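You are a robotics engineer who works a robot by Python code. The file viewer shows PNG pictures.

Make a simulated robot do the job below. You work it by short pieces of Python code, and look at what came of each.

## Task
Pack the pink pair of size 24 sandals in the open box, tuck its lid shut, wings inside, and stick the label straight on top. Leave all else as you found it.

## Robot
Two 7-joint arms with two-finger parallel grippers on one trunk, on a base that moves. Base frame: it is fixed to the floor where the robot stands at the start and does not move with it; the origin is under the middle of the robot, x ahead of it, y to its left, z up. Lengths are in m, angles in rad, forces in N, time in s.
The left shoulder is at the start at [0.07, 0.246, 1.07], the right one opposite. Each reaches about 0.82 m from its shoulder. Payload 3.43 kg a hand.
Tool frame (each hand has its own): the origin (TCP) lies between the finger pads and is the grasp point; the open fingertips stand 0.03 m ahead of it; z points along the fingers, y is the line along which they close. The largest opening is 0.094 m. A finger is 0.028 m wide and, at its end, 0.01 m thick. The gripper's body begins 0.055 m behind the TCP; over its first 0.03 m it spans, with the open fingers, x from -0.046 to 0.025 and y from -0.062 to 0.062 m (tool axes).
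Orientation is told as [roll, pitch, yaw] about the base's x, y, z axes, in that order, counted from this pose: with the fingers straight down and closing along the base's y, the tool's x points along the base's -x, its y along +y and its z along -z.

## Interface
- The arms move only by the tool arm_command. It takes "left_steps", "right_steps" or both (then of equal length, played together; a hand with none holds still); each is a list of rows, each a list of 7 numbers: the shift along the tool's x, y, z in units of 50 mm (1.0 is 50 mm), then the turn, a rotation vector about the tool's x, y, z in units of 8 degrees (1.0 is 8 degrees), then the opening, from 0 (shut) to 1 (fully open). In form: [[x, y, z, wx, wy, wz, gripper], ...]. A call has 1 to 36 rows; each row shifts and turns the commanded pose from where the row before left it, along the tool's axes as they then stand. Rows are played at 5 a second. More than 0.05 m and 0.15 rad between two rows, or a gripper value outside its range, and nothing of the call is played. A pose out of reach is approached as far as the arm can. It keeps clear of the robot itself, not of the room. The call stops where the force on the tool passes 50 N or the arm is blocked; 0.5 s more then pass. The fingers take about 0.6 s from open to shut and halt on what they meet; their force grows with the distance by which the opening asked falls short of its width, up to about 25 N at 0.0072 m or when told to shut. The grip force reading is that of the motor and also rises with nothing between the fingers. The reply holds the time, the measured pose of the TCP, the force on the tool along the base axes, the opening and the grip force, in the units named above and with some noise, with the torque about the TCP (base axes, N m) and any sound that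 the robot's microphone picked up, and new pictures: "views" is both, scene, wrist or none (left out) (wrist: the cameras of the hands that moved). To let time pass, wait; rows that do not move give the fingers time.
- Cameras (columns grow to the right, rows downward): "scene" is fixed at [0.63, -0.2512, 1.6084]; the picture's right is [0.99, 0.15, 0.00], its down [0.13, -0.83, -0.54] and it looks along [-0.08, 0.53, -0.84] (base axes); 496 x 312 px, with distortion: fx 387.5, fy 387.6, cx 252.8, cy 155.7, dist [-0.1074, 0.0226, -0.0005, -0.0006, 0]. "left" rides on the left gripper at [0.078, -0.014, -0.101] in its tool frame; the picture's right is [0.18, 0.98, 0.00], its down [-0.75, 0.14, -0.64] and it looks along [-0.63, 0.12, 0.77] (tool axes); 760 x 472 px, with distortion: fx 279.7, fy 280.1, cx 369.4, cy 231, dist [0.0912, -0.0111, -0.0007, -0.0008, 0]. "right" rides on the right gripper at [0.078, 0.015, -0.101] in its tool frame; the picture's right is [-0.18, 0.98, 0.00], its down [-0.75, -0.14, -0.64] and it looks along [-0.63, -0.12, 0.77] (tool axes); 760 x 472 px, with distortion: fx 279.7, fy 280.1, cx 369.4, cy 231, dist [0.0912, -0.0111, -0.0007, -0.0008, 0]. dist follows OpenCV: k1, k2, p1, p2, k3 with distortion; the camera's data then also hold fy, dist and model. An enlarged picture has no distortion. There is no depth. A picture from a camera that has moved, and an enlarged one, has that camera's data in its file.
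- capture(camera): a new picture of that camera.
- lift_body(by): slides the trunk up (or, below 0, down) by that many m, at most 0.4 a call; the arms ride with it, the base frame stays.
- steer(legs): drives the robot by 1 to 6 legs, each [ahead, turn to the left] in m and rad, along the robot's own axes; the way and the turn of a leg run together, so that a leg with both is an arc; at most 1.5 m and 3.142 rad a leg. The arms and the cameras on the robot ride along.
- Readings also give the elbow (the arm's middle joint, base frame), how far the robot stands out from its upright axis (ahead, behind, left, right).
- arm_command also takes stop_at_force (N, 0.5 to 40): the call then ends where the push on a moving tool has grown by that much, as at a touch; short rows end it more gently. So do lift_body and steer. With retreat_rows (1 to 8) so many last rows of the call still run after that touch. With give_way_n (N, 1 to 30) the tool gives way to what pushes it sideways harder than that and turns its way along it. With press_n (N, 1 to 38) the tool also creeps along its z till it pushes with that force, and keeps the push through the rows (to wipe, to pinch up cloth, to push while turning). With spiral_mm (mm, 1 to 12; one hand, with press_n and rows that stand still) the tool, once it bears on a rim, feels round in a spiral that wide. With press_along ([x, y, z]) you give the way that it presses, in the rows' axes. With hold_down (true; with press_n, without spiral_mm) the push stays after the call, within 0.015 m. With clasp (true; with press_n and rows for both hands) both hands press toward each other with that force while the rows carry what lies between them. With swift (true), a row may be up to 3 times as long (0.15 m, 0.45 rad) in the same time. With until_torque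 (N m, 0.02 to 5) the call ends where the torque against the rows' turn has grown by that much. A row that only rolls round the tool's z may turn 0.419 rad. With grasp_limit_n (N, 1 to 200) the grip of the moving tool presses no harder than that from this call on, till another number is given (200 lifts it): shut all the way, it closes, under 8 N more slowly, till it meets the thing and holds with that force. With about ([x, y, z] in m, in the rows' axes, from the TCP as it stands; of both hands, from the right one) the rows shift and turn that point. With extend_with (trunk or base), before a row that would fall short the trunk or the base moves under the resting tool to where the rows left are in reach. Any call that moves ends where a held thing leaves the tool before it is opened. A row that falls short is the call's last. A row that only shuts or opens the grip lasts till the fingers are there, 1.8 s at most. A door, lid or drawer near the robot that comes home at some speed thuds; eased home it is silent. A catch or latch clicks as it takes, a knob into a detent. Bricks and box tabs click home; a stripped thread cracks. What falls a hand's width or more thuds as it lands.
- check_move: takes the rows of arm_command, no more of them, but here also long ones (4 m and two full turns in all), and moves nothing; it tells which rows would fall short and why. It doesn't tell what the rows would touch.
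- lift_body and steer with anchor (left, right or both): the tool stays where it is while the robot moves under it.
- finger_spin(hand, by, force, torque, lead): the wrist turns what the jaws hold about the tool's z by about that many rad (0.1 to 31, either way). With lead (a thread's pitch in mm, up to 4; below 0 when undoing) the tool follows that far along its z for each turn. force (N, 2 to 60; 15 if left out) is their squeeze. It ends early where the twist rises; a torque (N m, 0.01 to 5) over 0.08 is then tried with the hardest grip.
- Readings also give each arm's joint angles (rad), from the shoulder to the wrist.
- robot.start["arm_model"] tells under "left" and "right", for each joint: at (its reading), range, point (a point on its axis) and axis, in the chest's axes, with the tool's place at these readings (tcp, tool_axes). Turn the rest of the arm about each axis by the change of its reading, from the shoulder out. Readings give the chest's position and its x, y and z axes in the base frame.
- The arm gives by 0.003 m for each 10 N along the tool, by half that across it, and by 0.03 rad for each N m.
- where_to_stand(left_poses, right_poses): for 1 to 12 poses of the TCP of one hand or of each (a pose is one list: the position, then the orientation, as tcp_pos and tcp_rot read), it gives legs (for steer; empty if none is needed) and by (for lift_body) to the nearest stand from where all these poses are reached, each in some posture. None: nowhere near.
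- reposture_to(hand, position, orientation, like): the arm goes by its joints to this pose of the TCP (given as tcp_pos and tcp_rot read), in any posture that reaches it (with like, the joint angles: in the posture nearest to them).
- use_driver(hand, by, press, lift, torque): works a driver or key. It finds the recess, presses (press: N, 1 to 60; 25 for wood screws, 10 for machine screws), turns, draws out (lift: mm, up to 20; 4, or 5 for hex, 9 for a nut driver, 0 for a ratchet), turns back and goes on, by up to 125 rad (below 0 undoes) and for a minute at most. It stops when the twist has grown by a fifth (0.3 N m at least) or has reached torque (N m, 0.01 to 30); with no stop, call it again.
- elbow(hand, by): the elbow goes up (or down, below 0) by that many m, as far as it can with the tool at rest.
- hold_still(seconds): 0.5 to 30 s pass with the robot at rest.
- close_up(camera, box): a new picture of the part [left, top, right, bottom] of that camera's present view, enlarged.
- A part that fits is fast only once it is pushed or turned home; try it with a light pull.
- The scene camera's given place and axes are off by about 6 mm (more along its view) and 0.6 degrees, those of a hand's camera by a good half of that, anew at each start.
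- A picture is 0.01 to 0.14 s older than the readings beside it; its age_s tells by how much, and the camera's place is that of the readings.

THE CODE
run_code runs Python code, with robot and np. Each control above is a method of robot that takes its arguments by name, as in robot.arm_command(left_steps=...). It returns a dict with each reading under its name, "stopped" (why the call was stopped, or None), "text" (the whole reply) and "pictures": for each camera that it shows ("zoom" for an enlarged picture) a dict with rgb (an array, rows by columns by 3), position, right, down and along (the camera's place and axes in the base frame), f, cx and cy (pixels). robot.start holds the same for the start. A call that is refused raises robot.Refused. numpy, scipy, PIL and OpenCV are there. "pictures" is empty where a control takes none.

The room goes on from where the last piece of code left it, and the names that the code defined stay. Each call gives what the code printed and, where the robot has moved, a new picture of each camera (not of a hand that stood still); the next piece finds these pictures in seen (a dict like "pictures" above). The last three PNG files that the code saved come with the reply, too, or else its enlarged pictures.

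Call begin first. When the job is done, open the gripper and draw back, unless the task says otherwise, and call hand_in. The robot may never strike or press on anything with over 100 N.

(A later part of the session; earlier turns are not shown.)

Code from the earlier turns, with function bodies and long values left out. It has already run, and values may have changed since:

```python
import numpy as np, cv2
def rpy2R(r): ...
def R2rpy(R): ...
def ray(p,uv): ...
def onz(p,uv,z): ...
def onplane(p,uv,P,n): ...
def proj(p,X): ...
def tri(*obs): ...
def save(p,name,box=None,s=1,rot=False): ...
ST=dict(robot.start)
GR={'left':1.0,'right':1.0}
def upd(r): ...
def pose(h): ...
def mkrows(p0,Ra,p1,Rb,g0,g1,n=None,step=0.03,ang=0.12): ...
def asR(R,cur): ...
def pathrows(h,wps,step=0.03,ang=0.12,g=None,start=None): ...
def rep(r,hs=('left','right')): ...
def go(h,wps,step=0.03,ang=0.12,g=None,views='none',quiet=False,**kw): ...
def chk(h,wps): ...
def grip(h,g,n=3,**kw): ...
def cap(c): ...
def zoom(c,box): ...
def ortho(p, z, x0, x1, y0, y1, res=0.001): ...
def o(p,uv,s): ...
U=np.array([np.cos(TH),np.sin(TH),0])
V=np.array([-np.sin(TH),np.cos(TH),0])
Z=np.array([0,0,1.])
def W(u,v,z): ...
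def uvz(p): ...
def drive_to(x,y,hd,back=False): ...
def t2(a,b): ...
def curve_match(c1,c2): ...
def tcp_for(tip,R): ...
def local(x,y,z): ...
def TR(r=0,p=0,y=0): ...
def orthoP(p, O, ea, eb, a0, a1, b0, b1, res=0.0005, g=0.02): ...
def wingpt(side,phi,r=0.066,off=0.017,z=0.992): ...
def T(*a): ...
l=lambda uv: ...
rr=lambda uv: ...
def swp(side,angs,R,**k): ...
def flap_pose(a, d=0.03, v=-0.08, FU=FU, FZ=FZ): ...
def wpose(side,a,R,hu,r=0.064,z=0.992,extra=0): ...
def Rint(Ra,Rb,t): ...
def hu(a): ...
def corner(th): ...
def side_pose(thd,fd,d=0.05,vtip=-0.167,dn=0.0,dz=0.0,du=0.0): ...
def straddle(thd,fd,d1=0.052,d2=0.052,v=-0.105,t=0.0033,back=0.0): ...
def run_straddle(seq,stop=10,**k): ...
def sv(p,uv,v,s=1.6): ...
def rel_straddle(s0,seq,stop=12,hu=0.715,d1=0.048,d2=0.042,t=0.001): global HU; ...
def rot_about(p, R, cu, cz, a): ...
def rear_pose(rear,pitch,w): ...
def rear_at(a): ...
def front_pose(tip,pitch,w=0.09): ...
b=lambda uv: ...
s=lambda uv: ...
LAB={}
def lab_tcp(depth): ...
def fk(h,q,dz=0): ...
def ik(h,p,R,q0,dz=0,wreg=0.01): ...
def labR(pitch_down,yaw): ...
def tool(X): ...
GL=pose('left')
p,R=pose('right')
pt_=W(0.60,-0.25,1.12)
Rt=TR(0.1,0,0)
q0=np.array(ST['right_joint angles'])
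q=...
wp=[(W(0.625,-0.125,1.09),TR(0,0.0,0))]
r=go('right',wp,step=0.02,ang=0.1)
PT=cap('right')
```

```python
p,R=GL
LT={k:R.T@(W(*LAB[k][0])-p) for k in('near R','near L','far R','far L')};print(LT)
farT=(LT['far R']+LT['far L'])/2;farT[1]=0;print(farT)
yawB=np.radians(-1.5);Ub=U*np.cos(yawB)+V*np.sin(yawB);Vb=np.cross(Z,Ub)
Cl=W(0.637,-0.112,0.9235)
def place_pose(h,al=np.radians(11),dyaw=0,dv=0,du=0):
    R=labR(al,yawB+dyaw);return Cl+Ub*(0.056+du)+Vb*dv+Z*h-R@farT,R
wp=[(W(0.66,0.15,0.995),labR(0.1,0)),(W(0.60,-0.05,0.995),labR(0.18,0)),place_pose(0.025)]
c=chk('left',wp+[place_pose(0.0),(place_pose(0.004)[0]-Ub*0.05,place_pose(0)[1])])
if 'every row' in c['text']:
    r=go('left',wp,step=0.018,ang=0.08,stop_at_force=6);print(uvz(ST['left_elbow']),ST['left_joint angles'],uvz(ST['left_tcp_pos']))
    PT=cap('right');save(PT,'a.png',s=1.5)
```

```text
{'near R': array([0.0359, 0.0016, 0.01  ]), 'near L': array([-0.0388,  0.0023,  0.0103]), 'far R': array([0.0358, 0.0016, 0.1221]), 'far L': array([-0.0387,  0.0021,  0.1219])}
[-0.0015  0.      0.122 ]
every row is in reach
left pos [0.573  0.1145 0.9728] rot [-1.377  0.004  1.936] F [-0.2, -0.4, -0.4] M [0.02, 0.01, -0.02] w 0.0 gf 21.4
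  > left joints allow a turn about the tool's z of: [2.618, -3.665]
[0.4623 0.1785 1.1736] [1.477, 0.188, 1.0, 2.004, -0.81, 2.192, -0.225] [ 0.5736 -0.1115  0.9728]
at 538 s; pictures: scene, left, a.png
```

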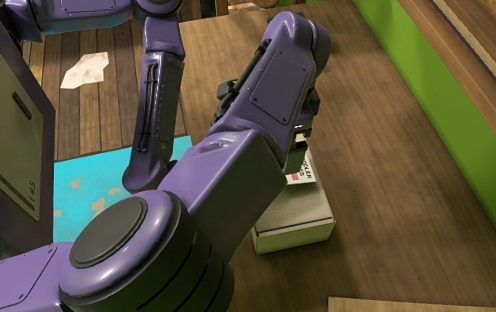

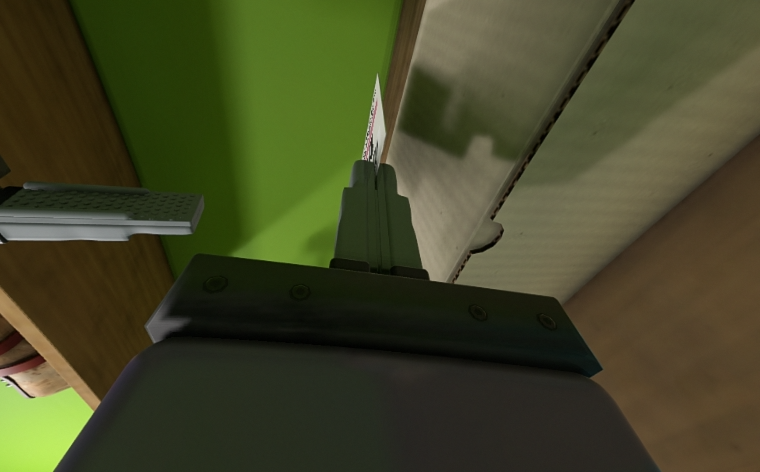

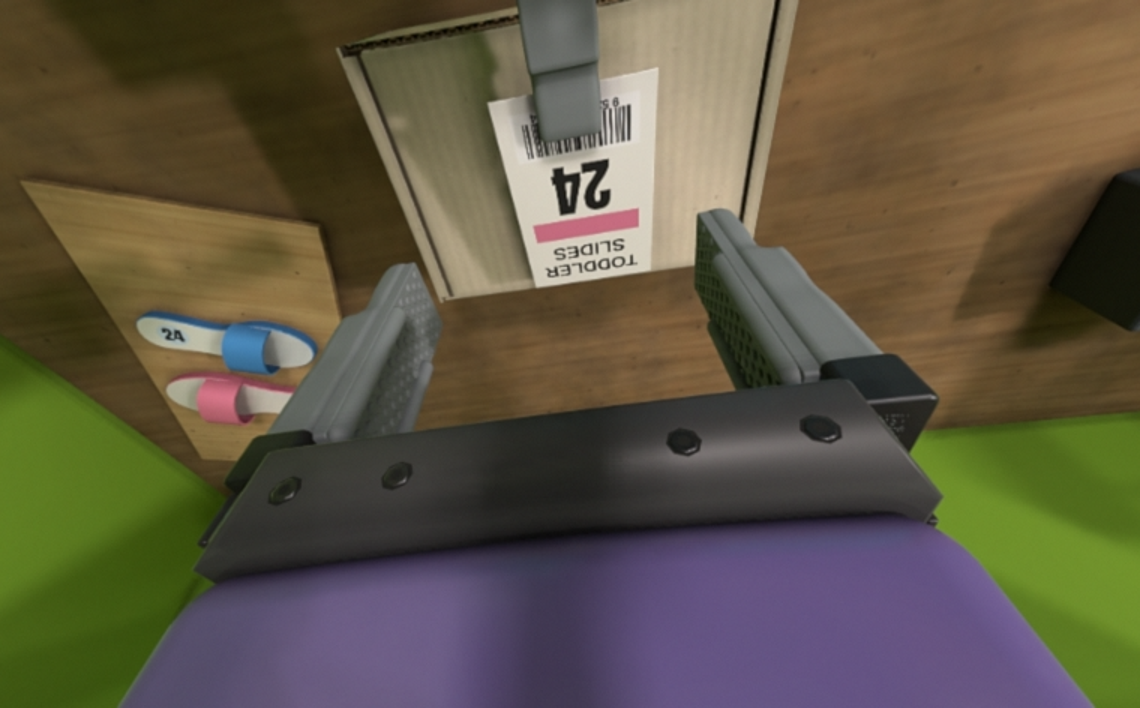

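```python
r=go('left',[place_pose(0.007)],step=0.004,stop_at_force=4)
r=upd(robot.hold_still(seconds=0.6))
zr=zoom('right',[215,0,545,215]);save(zr,'a.png',s=1.6)
zl=zoom('left',[320,40,500,220]);save(zl,'b.png',s=1.5)
```

```text
left pos [0.5727 0.1137 0.9555] rot [-1.377  0.004  1.927] F [-0.1, -0.6, 0.0] M [0.01, -0.01, -0.01] w 0.0 gf 20.9
  > left joints allow a turn about the tool's z of: [2.618, -3.665]
at 540 s; pictures: scene, left, a.png, b.png
```

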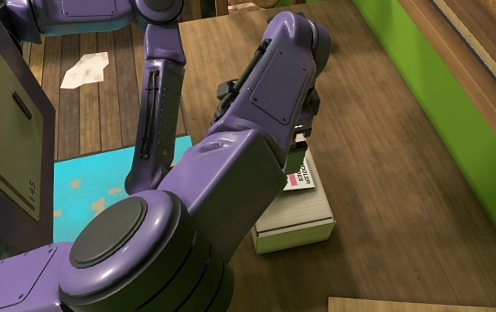

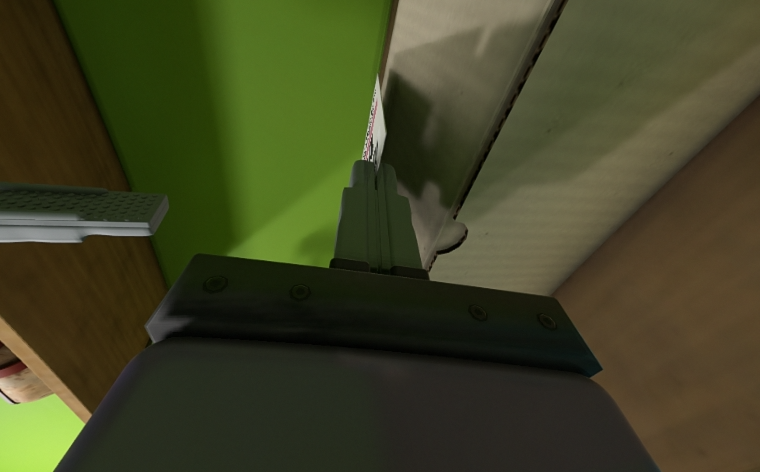

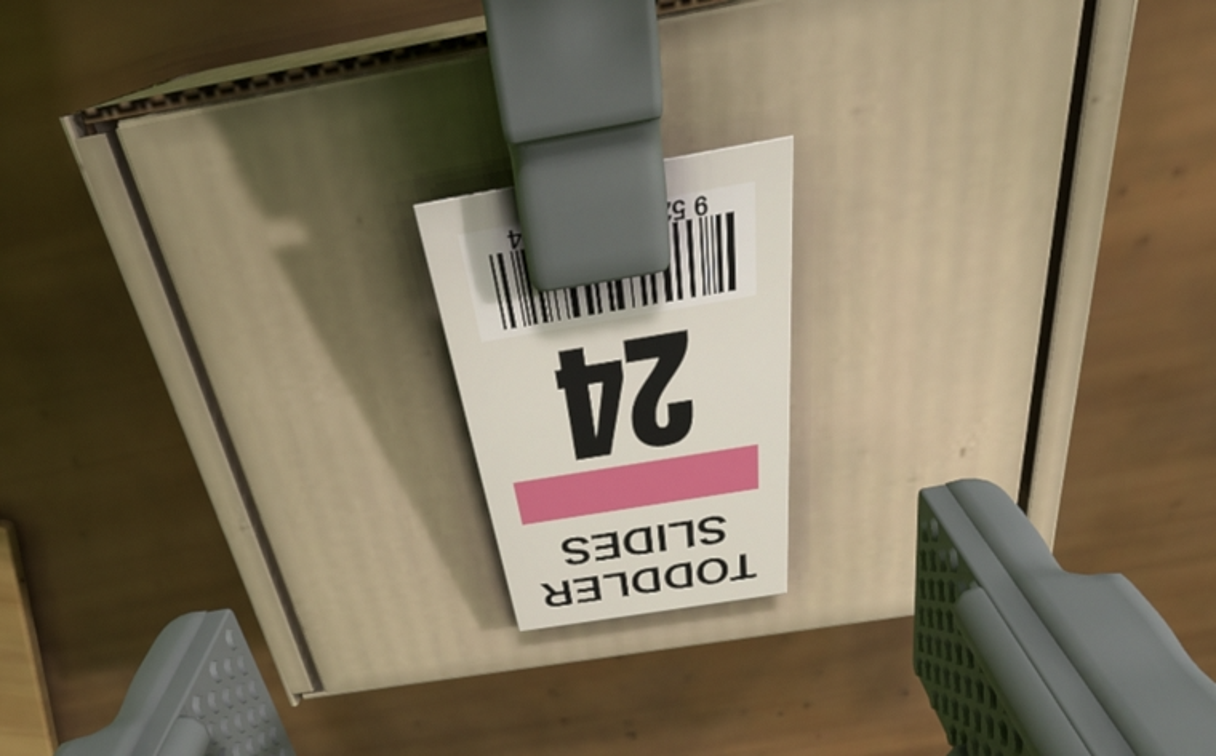

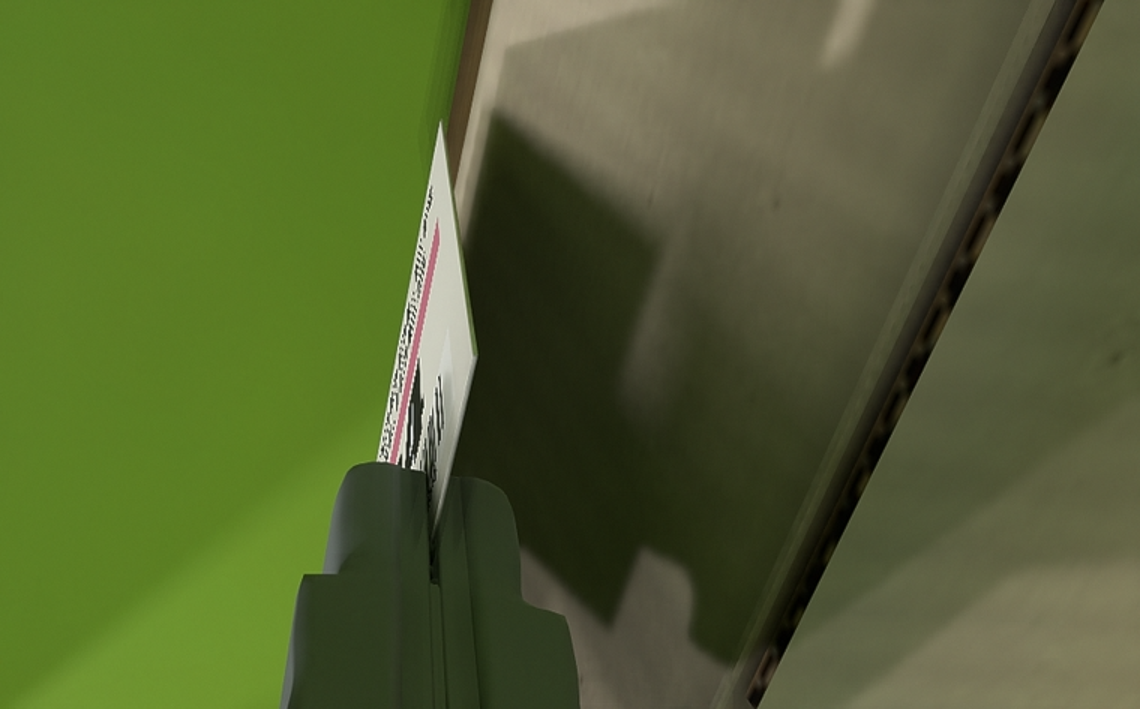

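```python
p,R=pose('left')
px=lambda uv:(np.array(uv)+0.5)/1.6-0.5
lab=[uvz(onplane(zr,px(uv),p,R[:,1])) for uv in[(414,205),(793,135),(787,592),(519,631)]];print(lab)
ang=lambda a,b:np.degrees(np.arctan2((b-a)[1],(b-a)[0]))
print('label long',ang(lab[0],lab[3]),ang(lab[1],lab[2]),'short',ang(lab[0],lab[1])-90,ang(lab[3],lab[2])-90,'centre',np.mean(lab,0))
lid=[uvz(onz(zr,px(uv),0.9235)) for uv in[(118,126),(325,690),(912,617),(1084,2),(1018,503),(760,0)]];print(lid)
print('lid',ang(lid[0],lid[1]),ang(lid[3],lid[4]),ang(lid[1],lid[2])-90,ang(lid[0],lid[5])-90)
print('far edge z',uvz(p+R@farT))
# shadow corner and label corner in the left view
print(uvz(onplane(zl,np.array((441,122))/1.5,p+R@LT['far R'],R[:,2])))
for uv in[(492,2),(456,190)]: print('lid back edge',uvz(onplane(zl,np.array(uv)/1.5,W(0.7115,-0.112,0),Ub)))
for uv in[(1040,20),(740,670)]: print('lid front edge',uvz(onplane(zl,np.array(uv)/1.5,W(0.564,-0.112,0),Ub)))
```

```text
[array([ 0.5822, -0.1471,  0.9533]), array([ 0.5842, -0.0717,  0.9531]), array([ 0.695 , -0.075 ,  0.9314]), array([ 0.6932, -0.1507,  0.9315])]
label long -1.8559573198382635 -1.7077656487661883 short -1.532200208989579 -1.334978614129028 centre [ 0.6386 -0.1111  0.9423]
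[array([ 0.5602, -0.2106,  0.9235]), array([ 0.7068, -0.2147,  0.9235]), array([ 0.7143, -0.0386,  0.9235]), array([ 0.5765, -0.0076,  0.9235]), array([ 0.6841, -0.0113,  0.9235]), array([ 0.5641, -0.0725,  0.9235])]
lid -1.606763585803958 -1.9813064381256869 -2.411751517409442 -1.5887923268860646
far edge z [ 0.6928 -0.1148  0.9317]
[ 0.6919 -0.1514  0.9329]
lid back edge [ 0.71   -0.1688  0.9228]
lid back edge [ 0.7108 -0.1371  0.9225]
lid front edge [ 0.5621 -0.1857  0.9229]
lid front edge [ 0.5637 -0.1254  0.923 ]
at 540 s; pictures: none, as the robot has not moved
```

```python
RT=TR(0,0,yawB)
r=go('right',[(W(0.683,-0.1135,1.0),RT),(W(0.683,-0.1135,0.975),RT)],g=0.0,step=0.015,stop_at_force=5)
p,R=pose('left')
r=go('left',[(p-Z*0.008-U*0.001,R)],step=0.0015,stop_at_force=3)
r=upd(robot.hold_still(seconds=0.8));rep(r)
p,R=pose('left');print('far edge z',uvz(p+R@farT))
zl=zoom('left',[320,40,500,220]);save(zl,'b.png',s=1.5)
```

```text
right pos [0.6757 0.1514 0.9759] rot [-0.001  0.002  0.363] F [0.5, 0.1, -0.4] M [0.0, -0.01, 0.02] w 0.0 gf 17.2
  > right joints allow a turn about the tool's z of: [2.094, -4.538]
left pos [0.5727 0.1138 0.9462] rot [-1.377  0.004  1.927] F [-0.1, -0.1, 0.0] M [0.0, 0.01, 0.01] w 0.0 gf 22.0
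  > left joints allow a turn about the tool's z of: [2.618, -3.665]
left pos [0.5727 0.1137 0.946 ] rot [-1.377  0.004  1.927] F [0.0, -0.9, -0.4] M [0.02, -0.02, 0.0] w 0.0 gf 21.0
right pos [0.6757 0.1514 0.9756] rot [-0.001  0.002  0.363] F [-0.4, -0.5, -0.3] M [0.01, 0.0, -0.01] w 0.0 gf 17.2
far edge z [ 0.6927 -0.1147  0.9225]
at 549 s; pictures: scene, right, left, b.png
```

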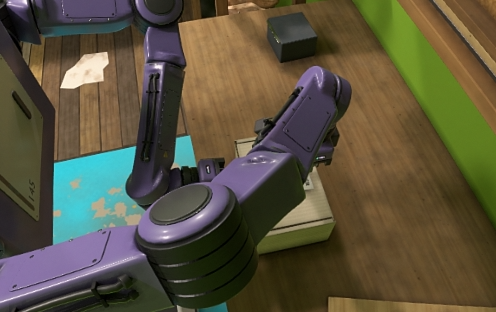

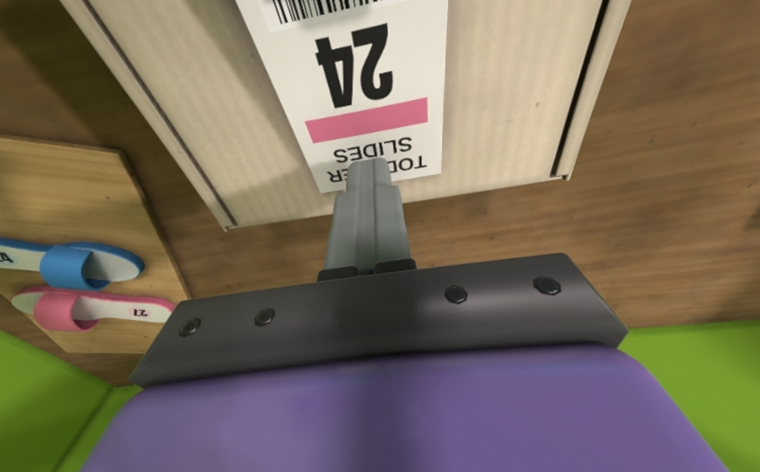

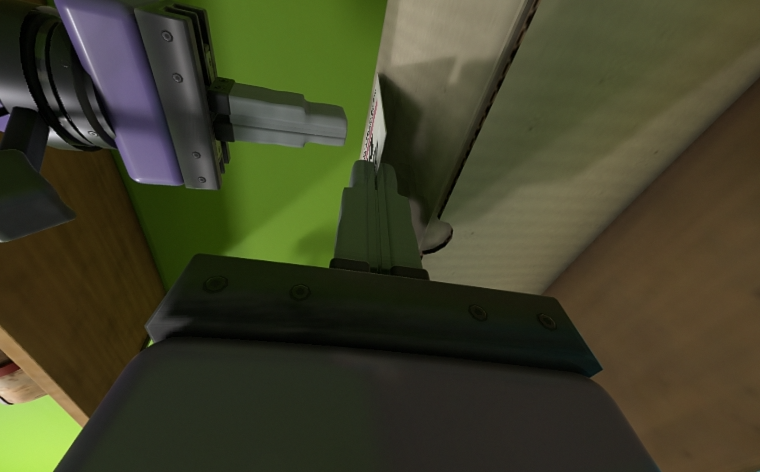

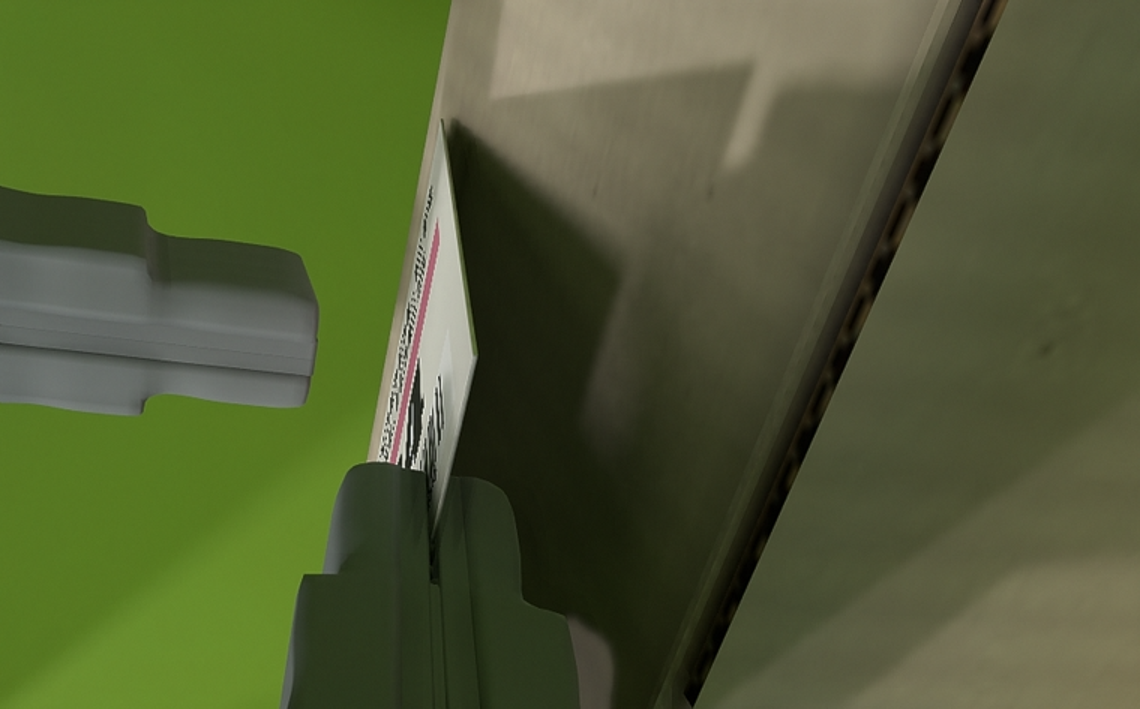

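```python
p,R=pose('left')
r=go('left',[(p-Z*0.002,R)],step=0.001,stop_at_force=3)
zl=zoom('left',[320,40,500,220]);save(zl,'a.png',s=1.5)
r=go('right',[(W(0.683,-0.1135,0.961),RT)],step=0.003,stop_at_force=3)
r=upd(robot.arm_command(right_steps=[[0,0,0,0,0,0,0]]*8,press_n=2.5,hold_down=True,views='none'));rep(r)
print(uvz(ST['right_tcp_pos']))
zl=zoom('left',[320,40,500,220]);save(zl,'b.png',s=1.5)
```

```text
left pos [0.573  0.1126 0.9452] rot [-1.379  0.004  1.927] F [-0.2, 1.4, 0.0] M [-0.01, 0.01, 0.04] w 0.0 gf 21.5
  > left joints allow a turn about the tool's z of: [2.618, -3.665]
right pos [0.6742 0.1551 0.9606] rot [-0.001  0.002  0.363] F [0.4, -0.3, -0.1] M [0.01, -0.01, -0.01] w 0.0 gf 17.5
  > right joints allow a turn about the tool's z of: [2.094, -4.538]
left pos [0.573  0.1125 0.945 ] rot [-1.379  0.004  1.927] F [0.3, 0.6, 0.0] M [0.07, -0.01, -0.02] w 0.0 gf 20.8
right pos [0.6754 0.1564 0.9567] rot [-0.001  0.003  0.363] F [-0.3, -0.7, 2.8] M [0.0, 0.03, 0.03] w 0.0 gf 17.8
  > right joints allow a turn about the tool's z of: [2.094, -4.538]
[ 0.6842 -0.1116  0.9567]
at 553 s; pictures: scene, right, a.png, b.png
```

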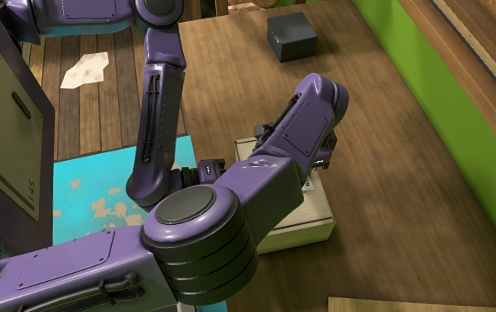

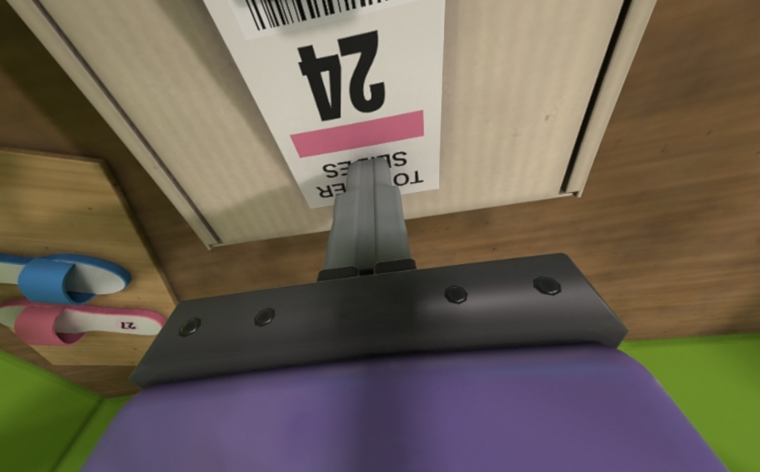

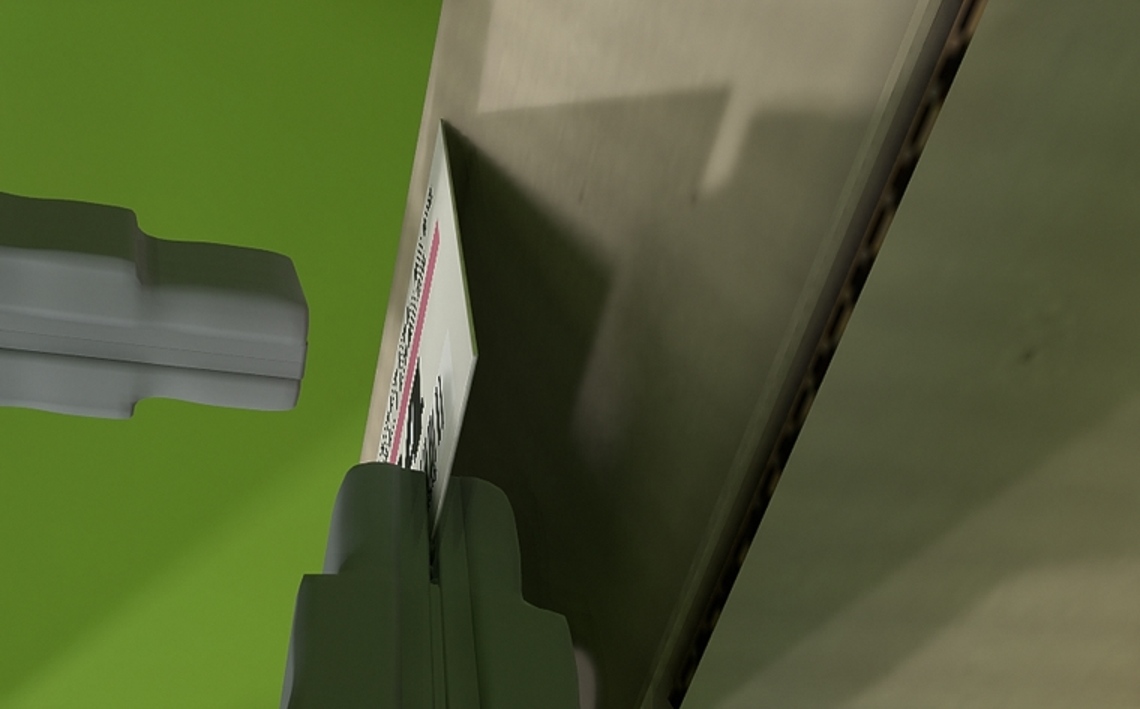

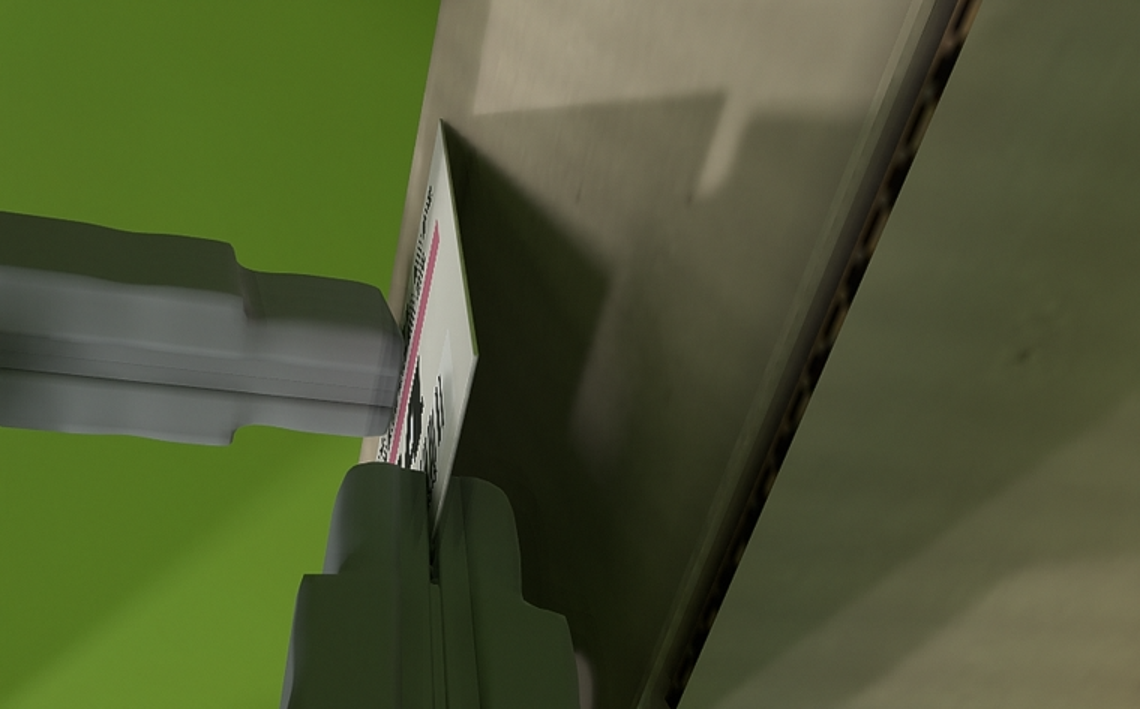

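```python
p,R=pose('left')
rows=mkrows(p,R,p+Z*0.002,R,0.09,0.09,n=1)+[[0,0,0,0,0,0,0.09]]*3
GR['left']=0.09
r=upd(robot.arm_command(left_steps=rows,views='none'));rep(r)
zl=zoom('left',[320,40,500,220]);save(zl,'a.png',s=1.5)
p,R=pose('left')
r=go('left',[(p-Ub*0.034+Z*0.001,R)],step=0.003)
r=upd(robot.hold_still(seconds=1));rep(r)
zl=zoom('left',[320,40,500,220]);save(zl,'b.png',s=1.5)
Pr=cap('right');save(Pr,'c.png',s=1.4)
```

```text
left pos [0.5732 0.1123 0.9472] rot [-1.377  0.002  1.927] F [0.7, -0.2, -0.3] M [-0.02, 0.01, 0.03] w 0.0082 gf 0.2
right pos [0.675  0.1552 0.9559] rot [-0.001  0.002  0.363] F [0.0, -0.3, 3.1] M [-0.01, -0.01, 0.02] w 0.0 gf 17.3
  > left joints allow a turn about the tool's z of: [2.618, -3.665]
left pos [0.5403 0.1012 0.9467] rot [-1.379  0.004  1.927] F [0.0, 0.0, 0.1] M [0.01, 0.04, -0.02] w 0.0081 gf 0.1
  > left joints allow a turn about the tool's z of: [2.269, -3.665]
left pos [0.5398 0.101  0.9468] rot [-1.379  0.002  1.927] F [0.7, -0.2, -0.5] M [-0.03, -0.01, -0.01] w 0.0081 gf 0.0
right pos [0.675  0.1552 0.9511] rot [-0.001  0.002  0.363] F [1.1, -0.4, 2.7] M [-0.02, -0.06, -0.03] w 0.0 gf 17.1
at 558 s; pictures: scene, right, left, a.png, b.png, c.png
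```

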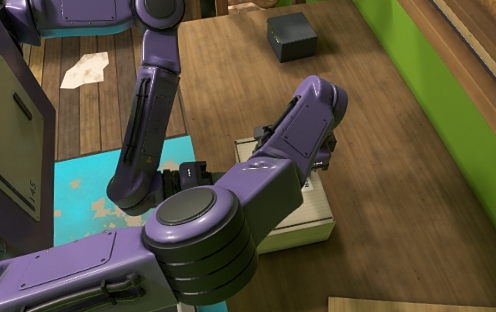

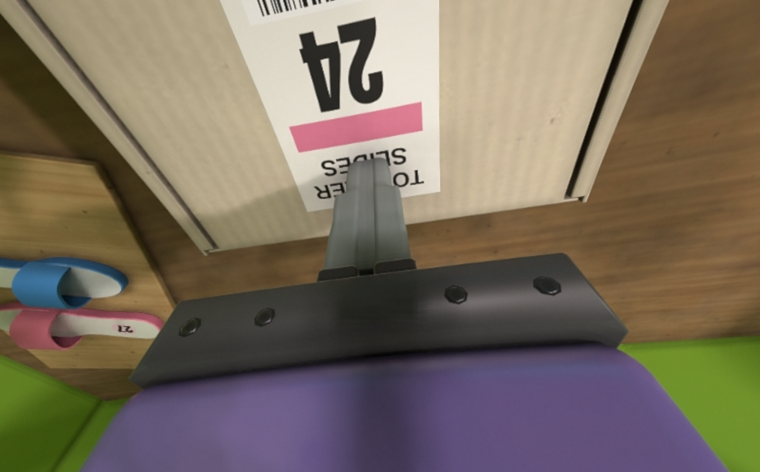

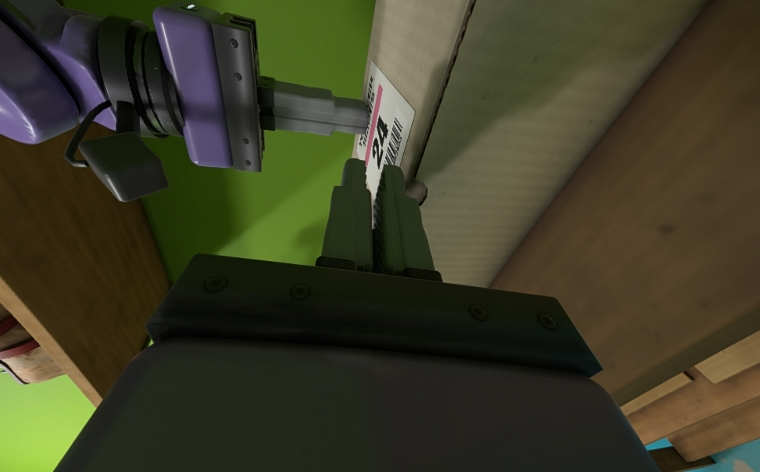

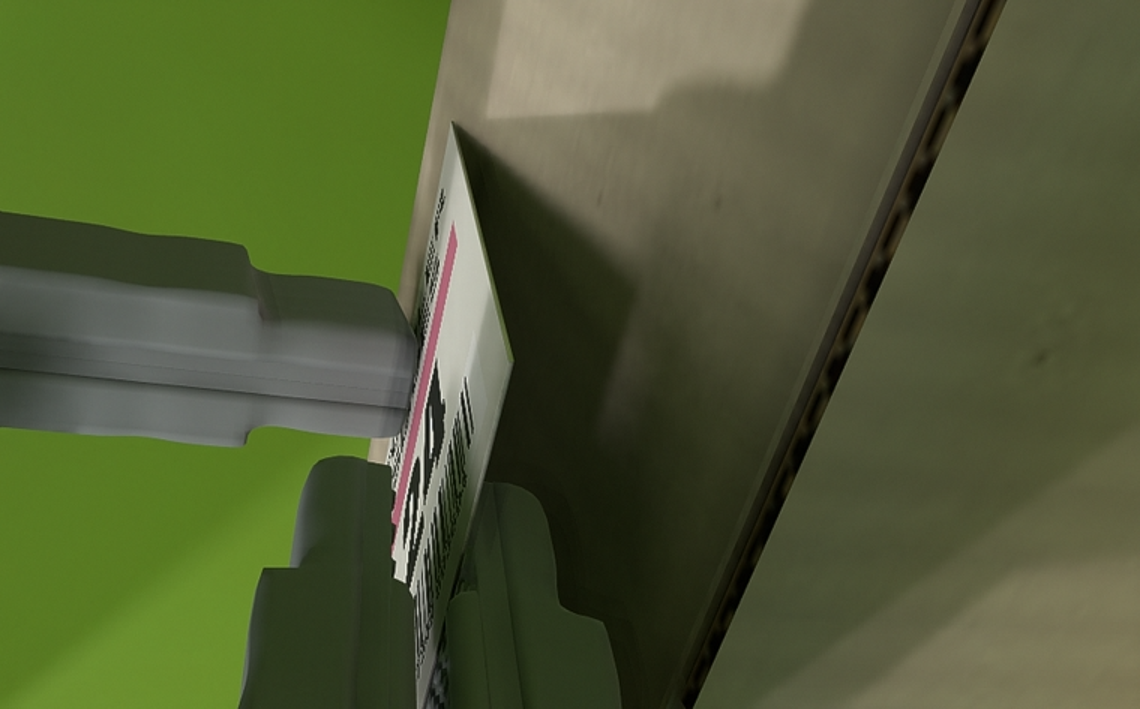

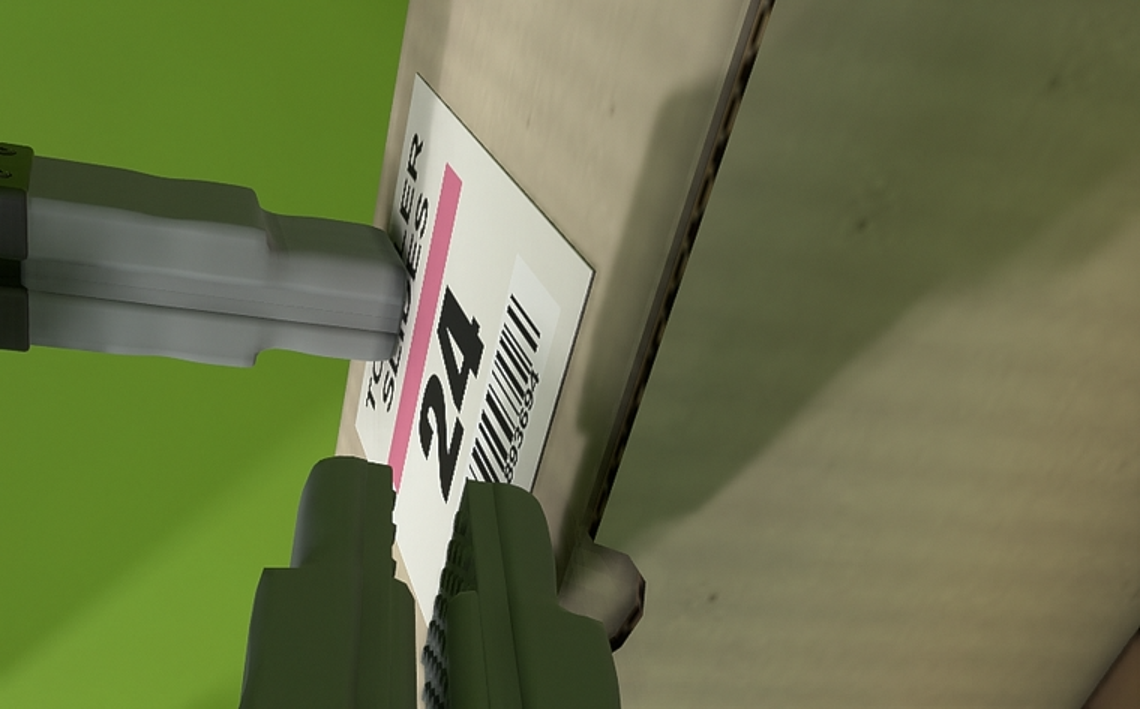

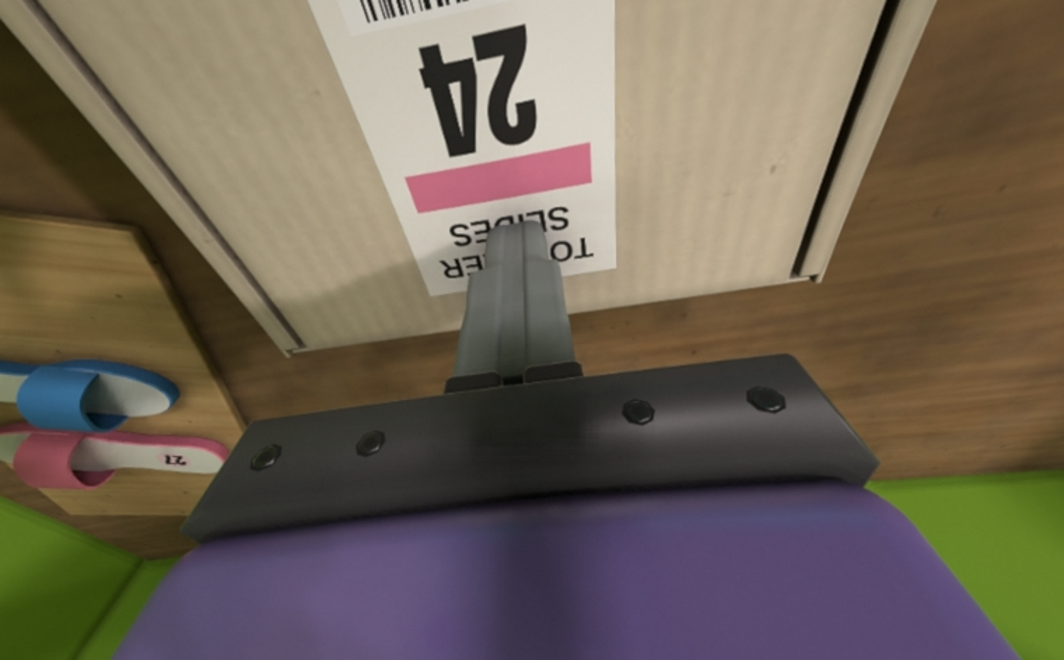

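```python
p,R=pose('left')
r=go('left',[(p-Ub*0.03+Z*0.01,R)],step=0.01,quiet=True)
def press(n,rows=10):
    r=upd(robot.arm_command(right_steps=[[0,0,0,0,0,0,0]]*rows,press_n=n,views='none'));rep(r,('right',));print('tip',uvz(ST['right_tcp_pos'])-Z*0.03);return r
r=press(6)
zl=zoom('left',[320,20,500,220]);save(zl,'a.png',s=1.3)
p,R=pose('right')
r=go('right',[(p+Z*0.015,R),(W(0.638,-0.112,0.963),RT)],step=0.006,quiet=True)
r=go('right',[(W(0.638,-0.112,0.953),RT)],step=0.002,stop_at_force=3,quiet=True)
r=press(6,rows=14)
zl=zoom('left',[320,20,500,220]);save(zl,'b.png',s=1.3)
```

```text
right pos [0.6749 0.156  0.9508] rot [-0.001 -0.003  0.363] F [-0.5, 0.9, 5.4] M [-0.03, -0.09, 0.01] w 0.0 gf 17.0
  > right joints allow a turn about the tool's z of: [2.094, -4.538]
tip [ 0.6836 -0.1118  0.9208]
right pos [0.6334 0.1389 0.9477] rot [ 0.003 -0.003  0.361] F [1.5, 0.6, 5.7] M [0.01, -0.12, -0.01] w 0.0 gf 17.0
  > right joints allow a turn about the tool's z of: [2.094, -4.712]
tip [ 0.6387 -0.1118  0.9177]
at 569 s; pictures: scene, right, left, a.png, b.png
```

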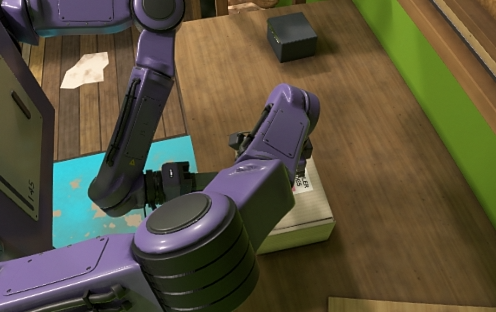

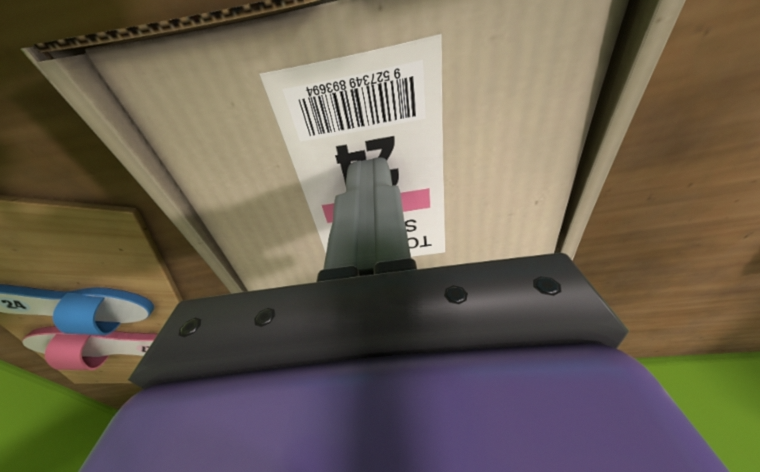

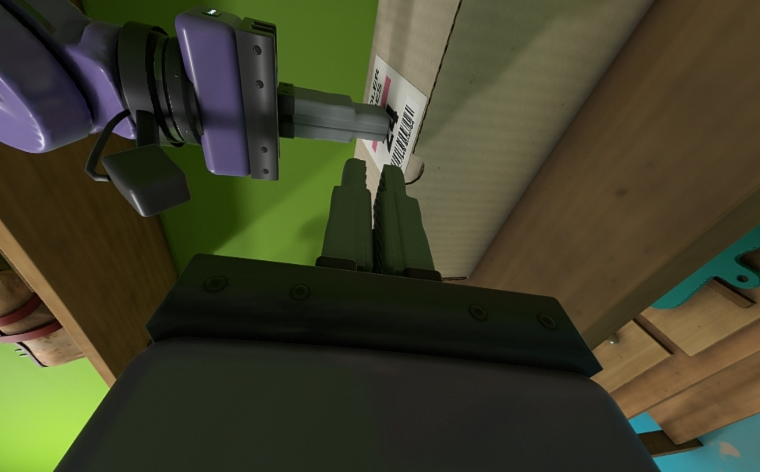

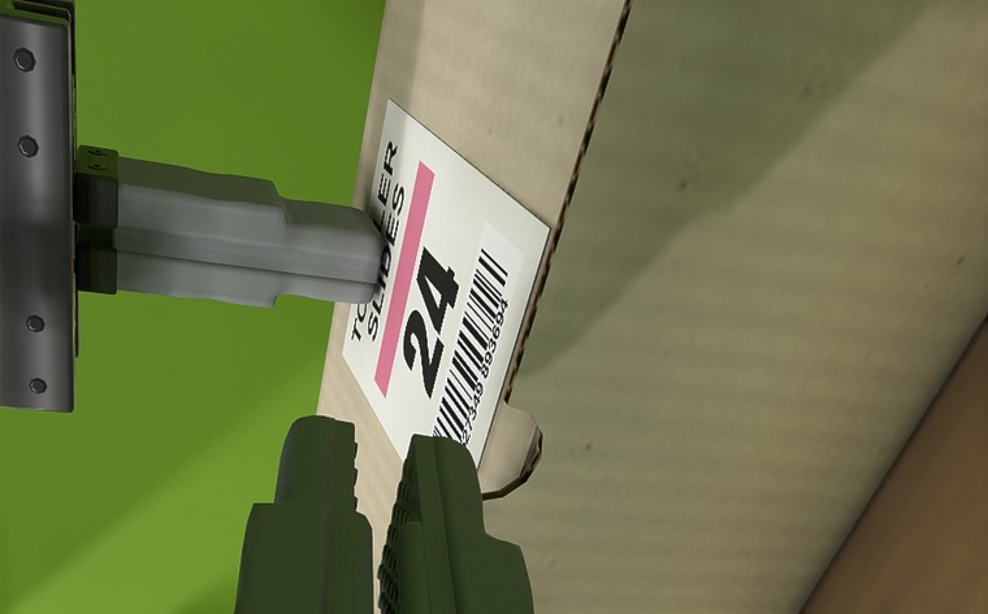

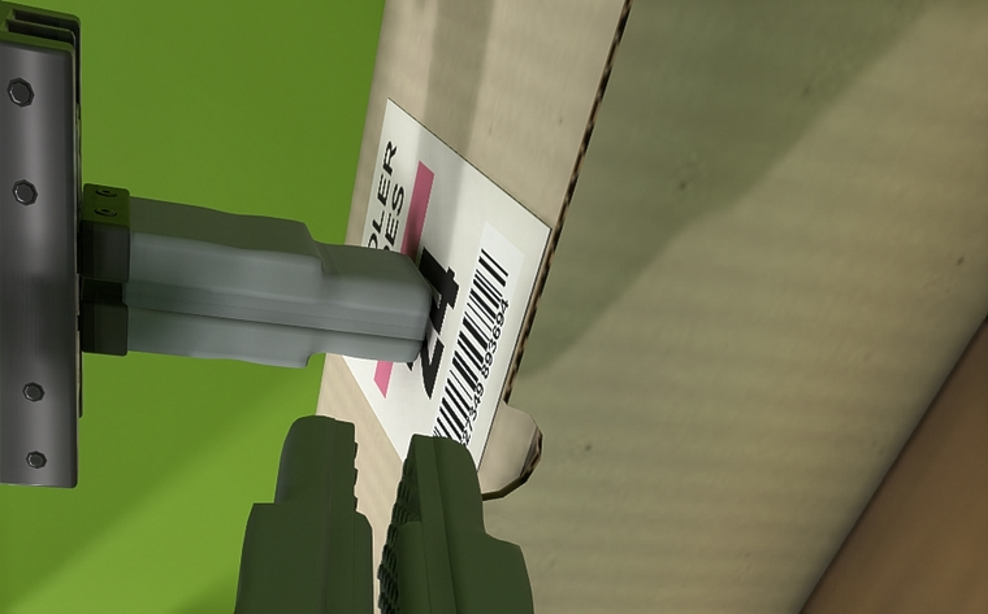

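```python
p,R=pose('left')
r=go('left',[(p-Ub*0.02+V*0.03+Z*0.005,R)],step=0.01,quiet=True)
p,R=pose('right')
r=go('right',[(p+Z*0.018,R),(W(0.602,-0.111,0.965),RT)],step=0.006,quiet=True)
r=go('right',[(W(0.602,-0.111,0.95),RT)],step=0.002,stop_at_force=3,quiet=True)
r=press(6,rows=14)
p,R=pose('right')
r=go('right',[(p+Z*0.025,R)],step=0.003,quiet=True)
r=go('right',[(W(0.61,-0.125,1.09),TR())],step=0.02,g=1.0)
r=upd(robot.hold_still(seconds=3))
zr=zoom('right',[215,0,555,230]);save(zr,'a.png',s=1.6)
zl=zoom('left',[320,0,520,220]);save(zl,'b.png',s=1.3)
```

```text
right pos [0.5994 0.1252 0.9435] rot [ 0.002 -0.003  0.372] F [-0.7, -0.6, 6.6] M [0.01, -0.05, -0.03] w 0.0 gf 17.6
  > right joints allow a turn about the tool's z of: [2.094, -4.887]
tip [ 0.6021 -0.1116  0.9135]
right pos [0.6124 0.117  1.0882] rot [-0.001 -0.004  0.378] F [0.0, 0.2, 0.1] M [-0.01, 0.03, 0.03] w 0.0936 gf 0.0
  > right joints allow a turn about the tool's z of: [2.094, -5.411]
at 585 s; pictures: scene, right, left, a.png, b.png
```

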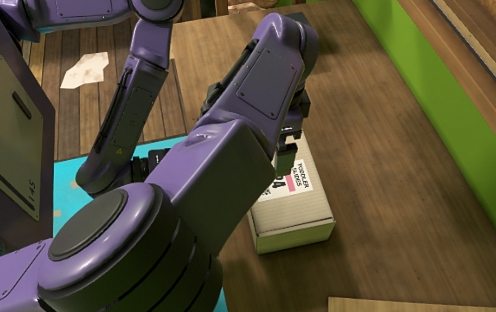

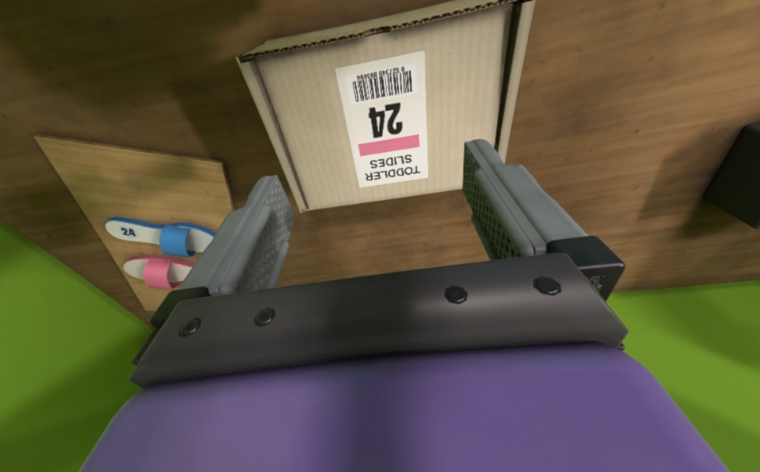

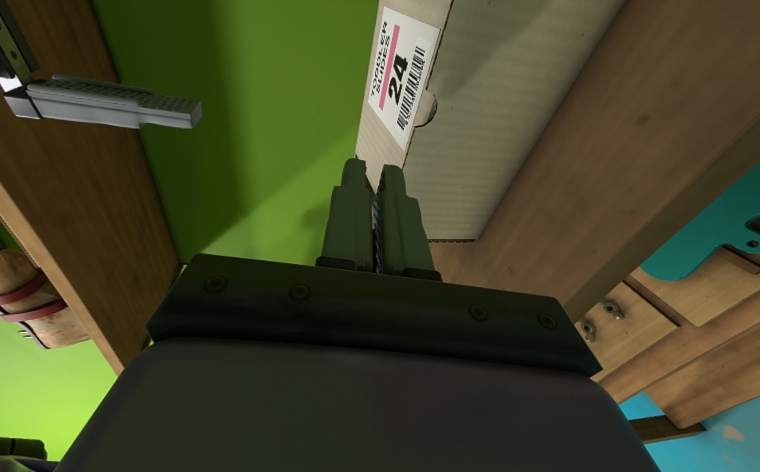

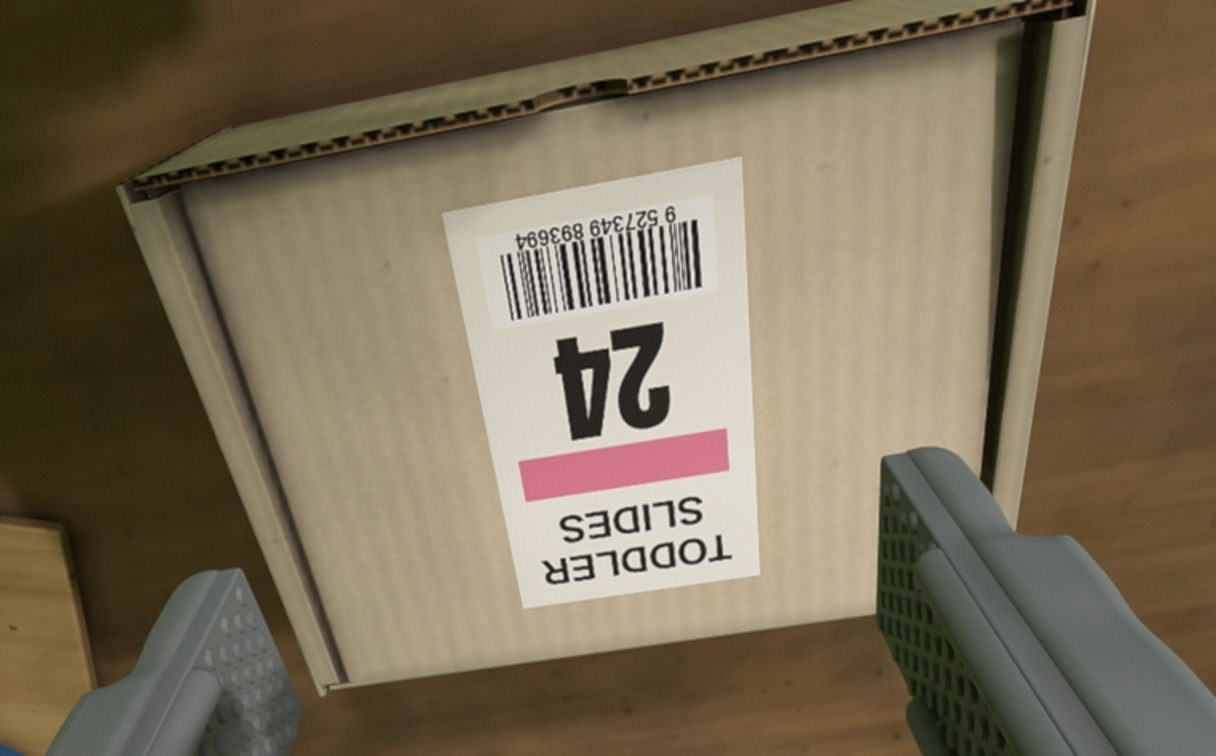

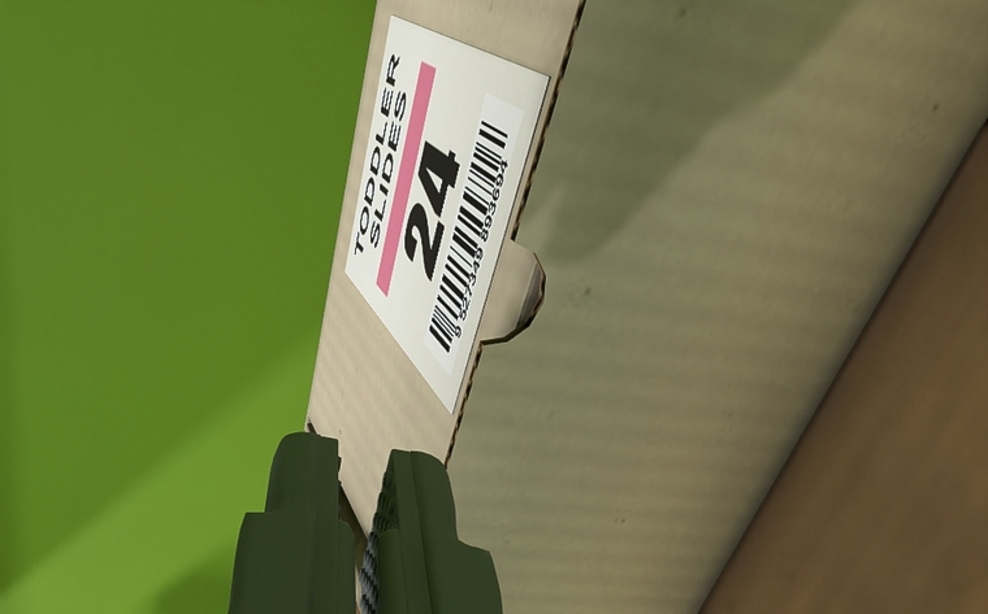

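```python
a=lambda uv:o(zr,uv,1.6);b=lambda uv:o(zl,uv,1.3)
Lc=[T(a(x),b(y)) for x,y in[((443,212),(551,75)),((742,157),(452,414)),((760,574),(345,270)),((523,608),(391,15))]]
for x in Lc: print(x)
print('notch corners',T(a((536,104)),b((513,238))),T(a((627,85)),b((481,343))))
L_=[x[0] for x in Lc]
print('slope deg',np.degrees(np.arctan2((L_[2][2]+L_[3][2]-L_[0][2]-L_[1][2])/2,0.112)),'dir',ang(L_[0],L_[3]),ang(L_[1],L_[2]))
```

```text
(array([ 0.5801, -0.148 ,  0.9128]), [0.002, 0.002])
(array([ 0.5832, -0.0728,  0.9132]), [0.002, 0.002])
(array([ 0.6952, -0.0768,  0.9209]), [0.0022, 0.0022])
(array([ 0.6927, -0.1517,  0.9205]), [0.0016, 0.0016])
notch corners (array([ 0.562 , -0.1201,  0.9191]), [0.0023, 0.0023]) (array([ 0.5626, -0.0984,  0.9196]), [0.0019, 0.0019])
slope deg 3.920195368377608 dir -1.8556897973773312 -2.066888680573672
at 585 s; pictures: none, as the robot has not moved
```

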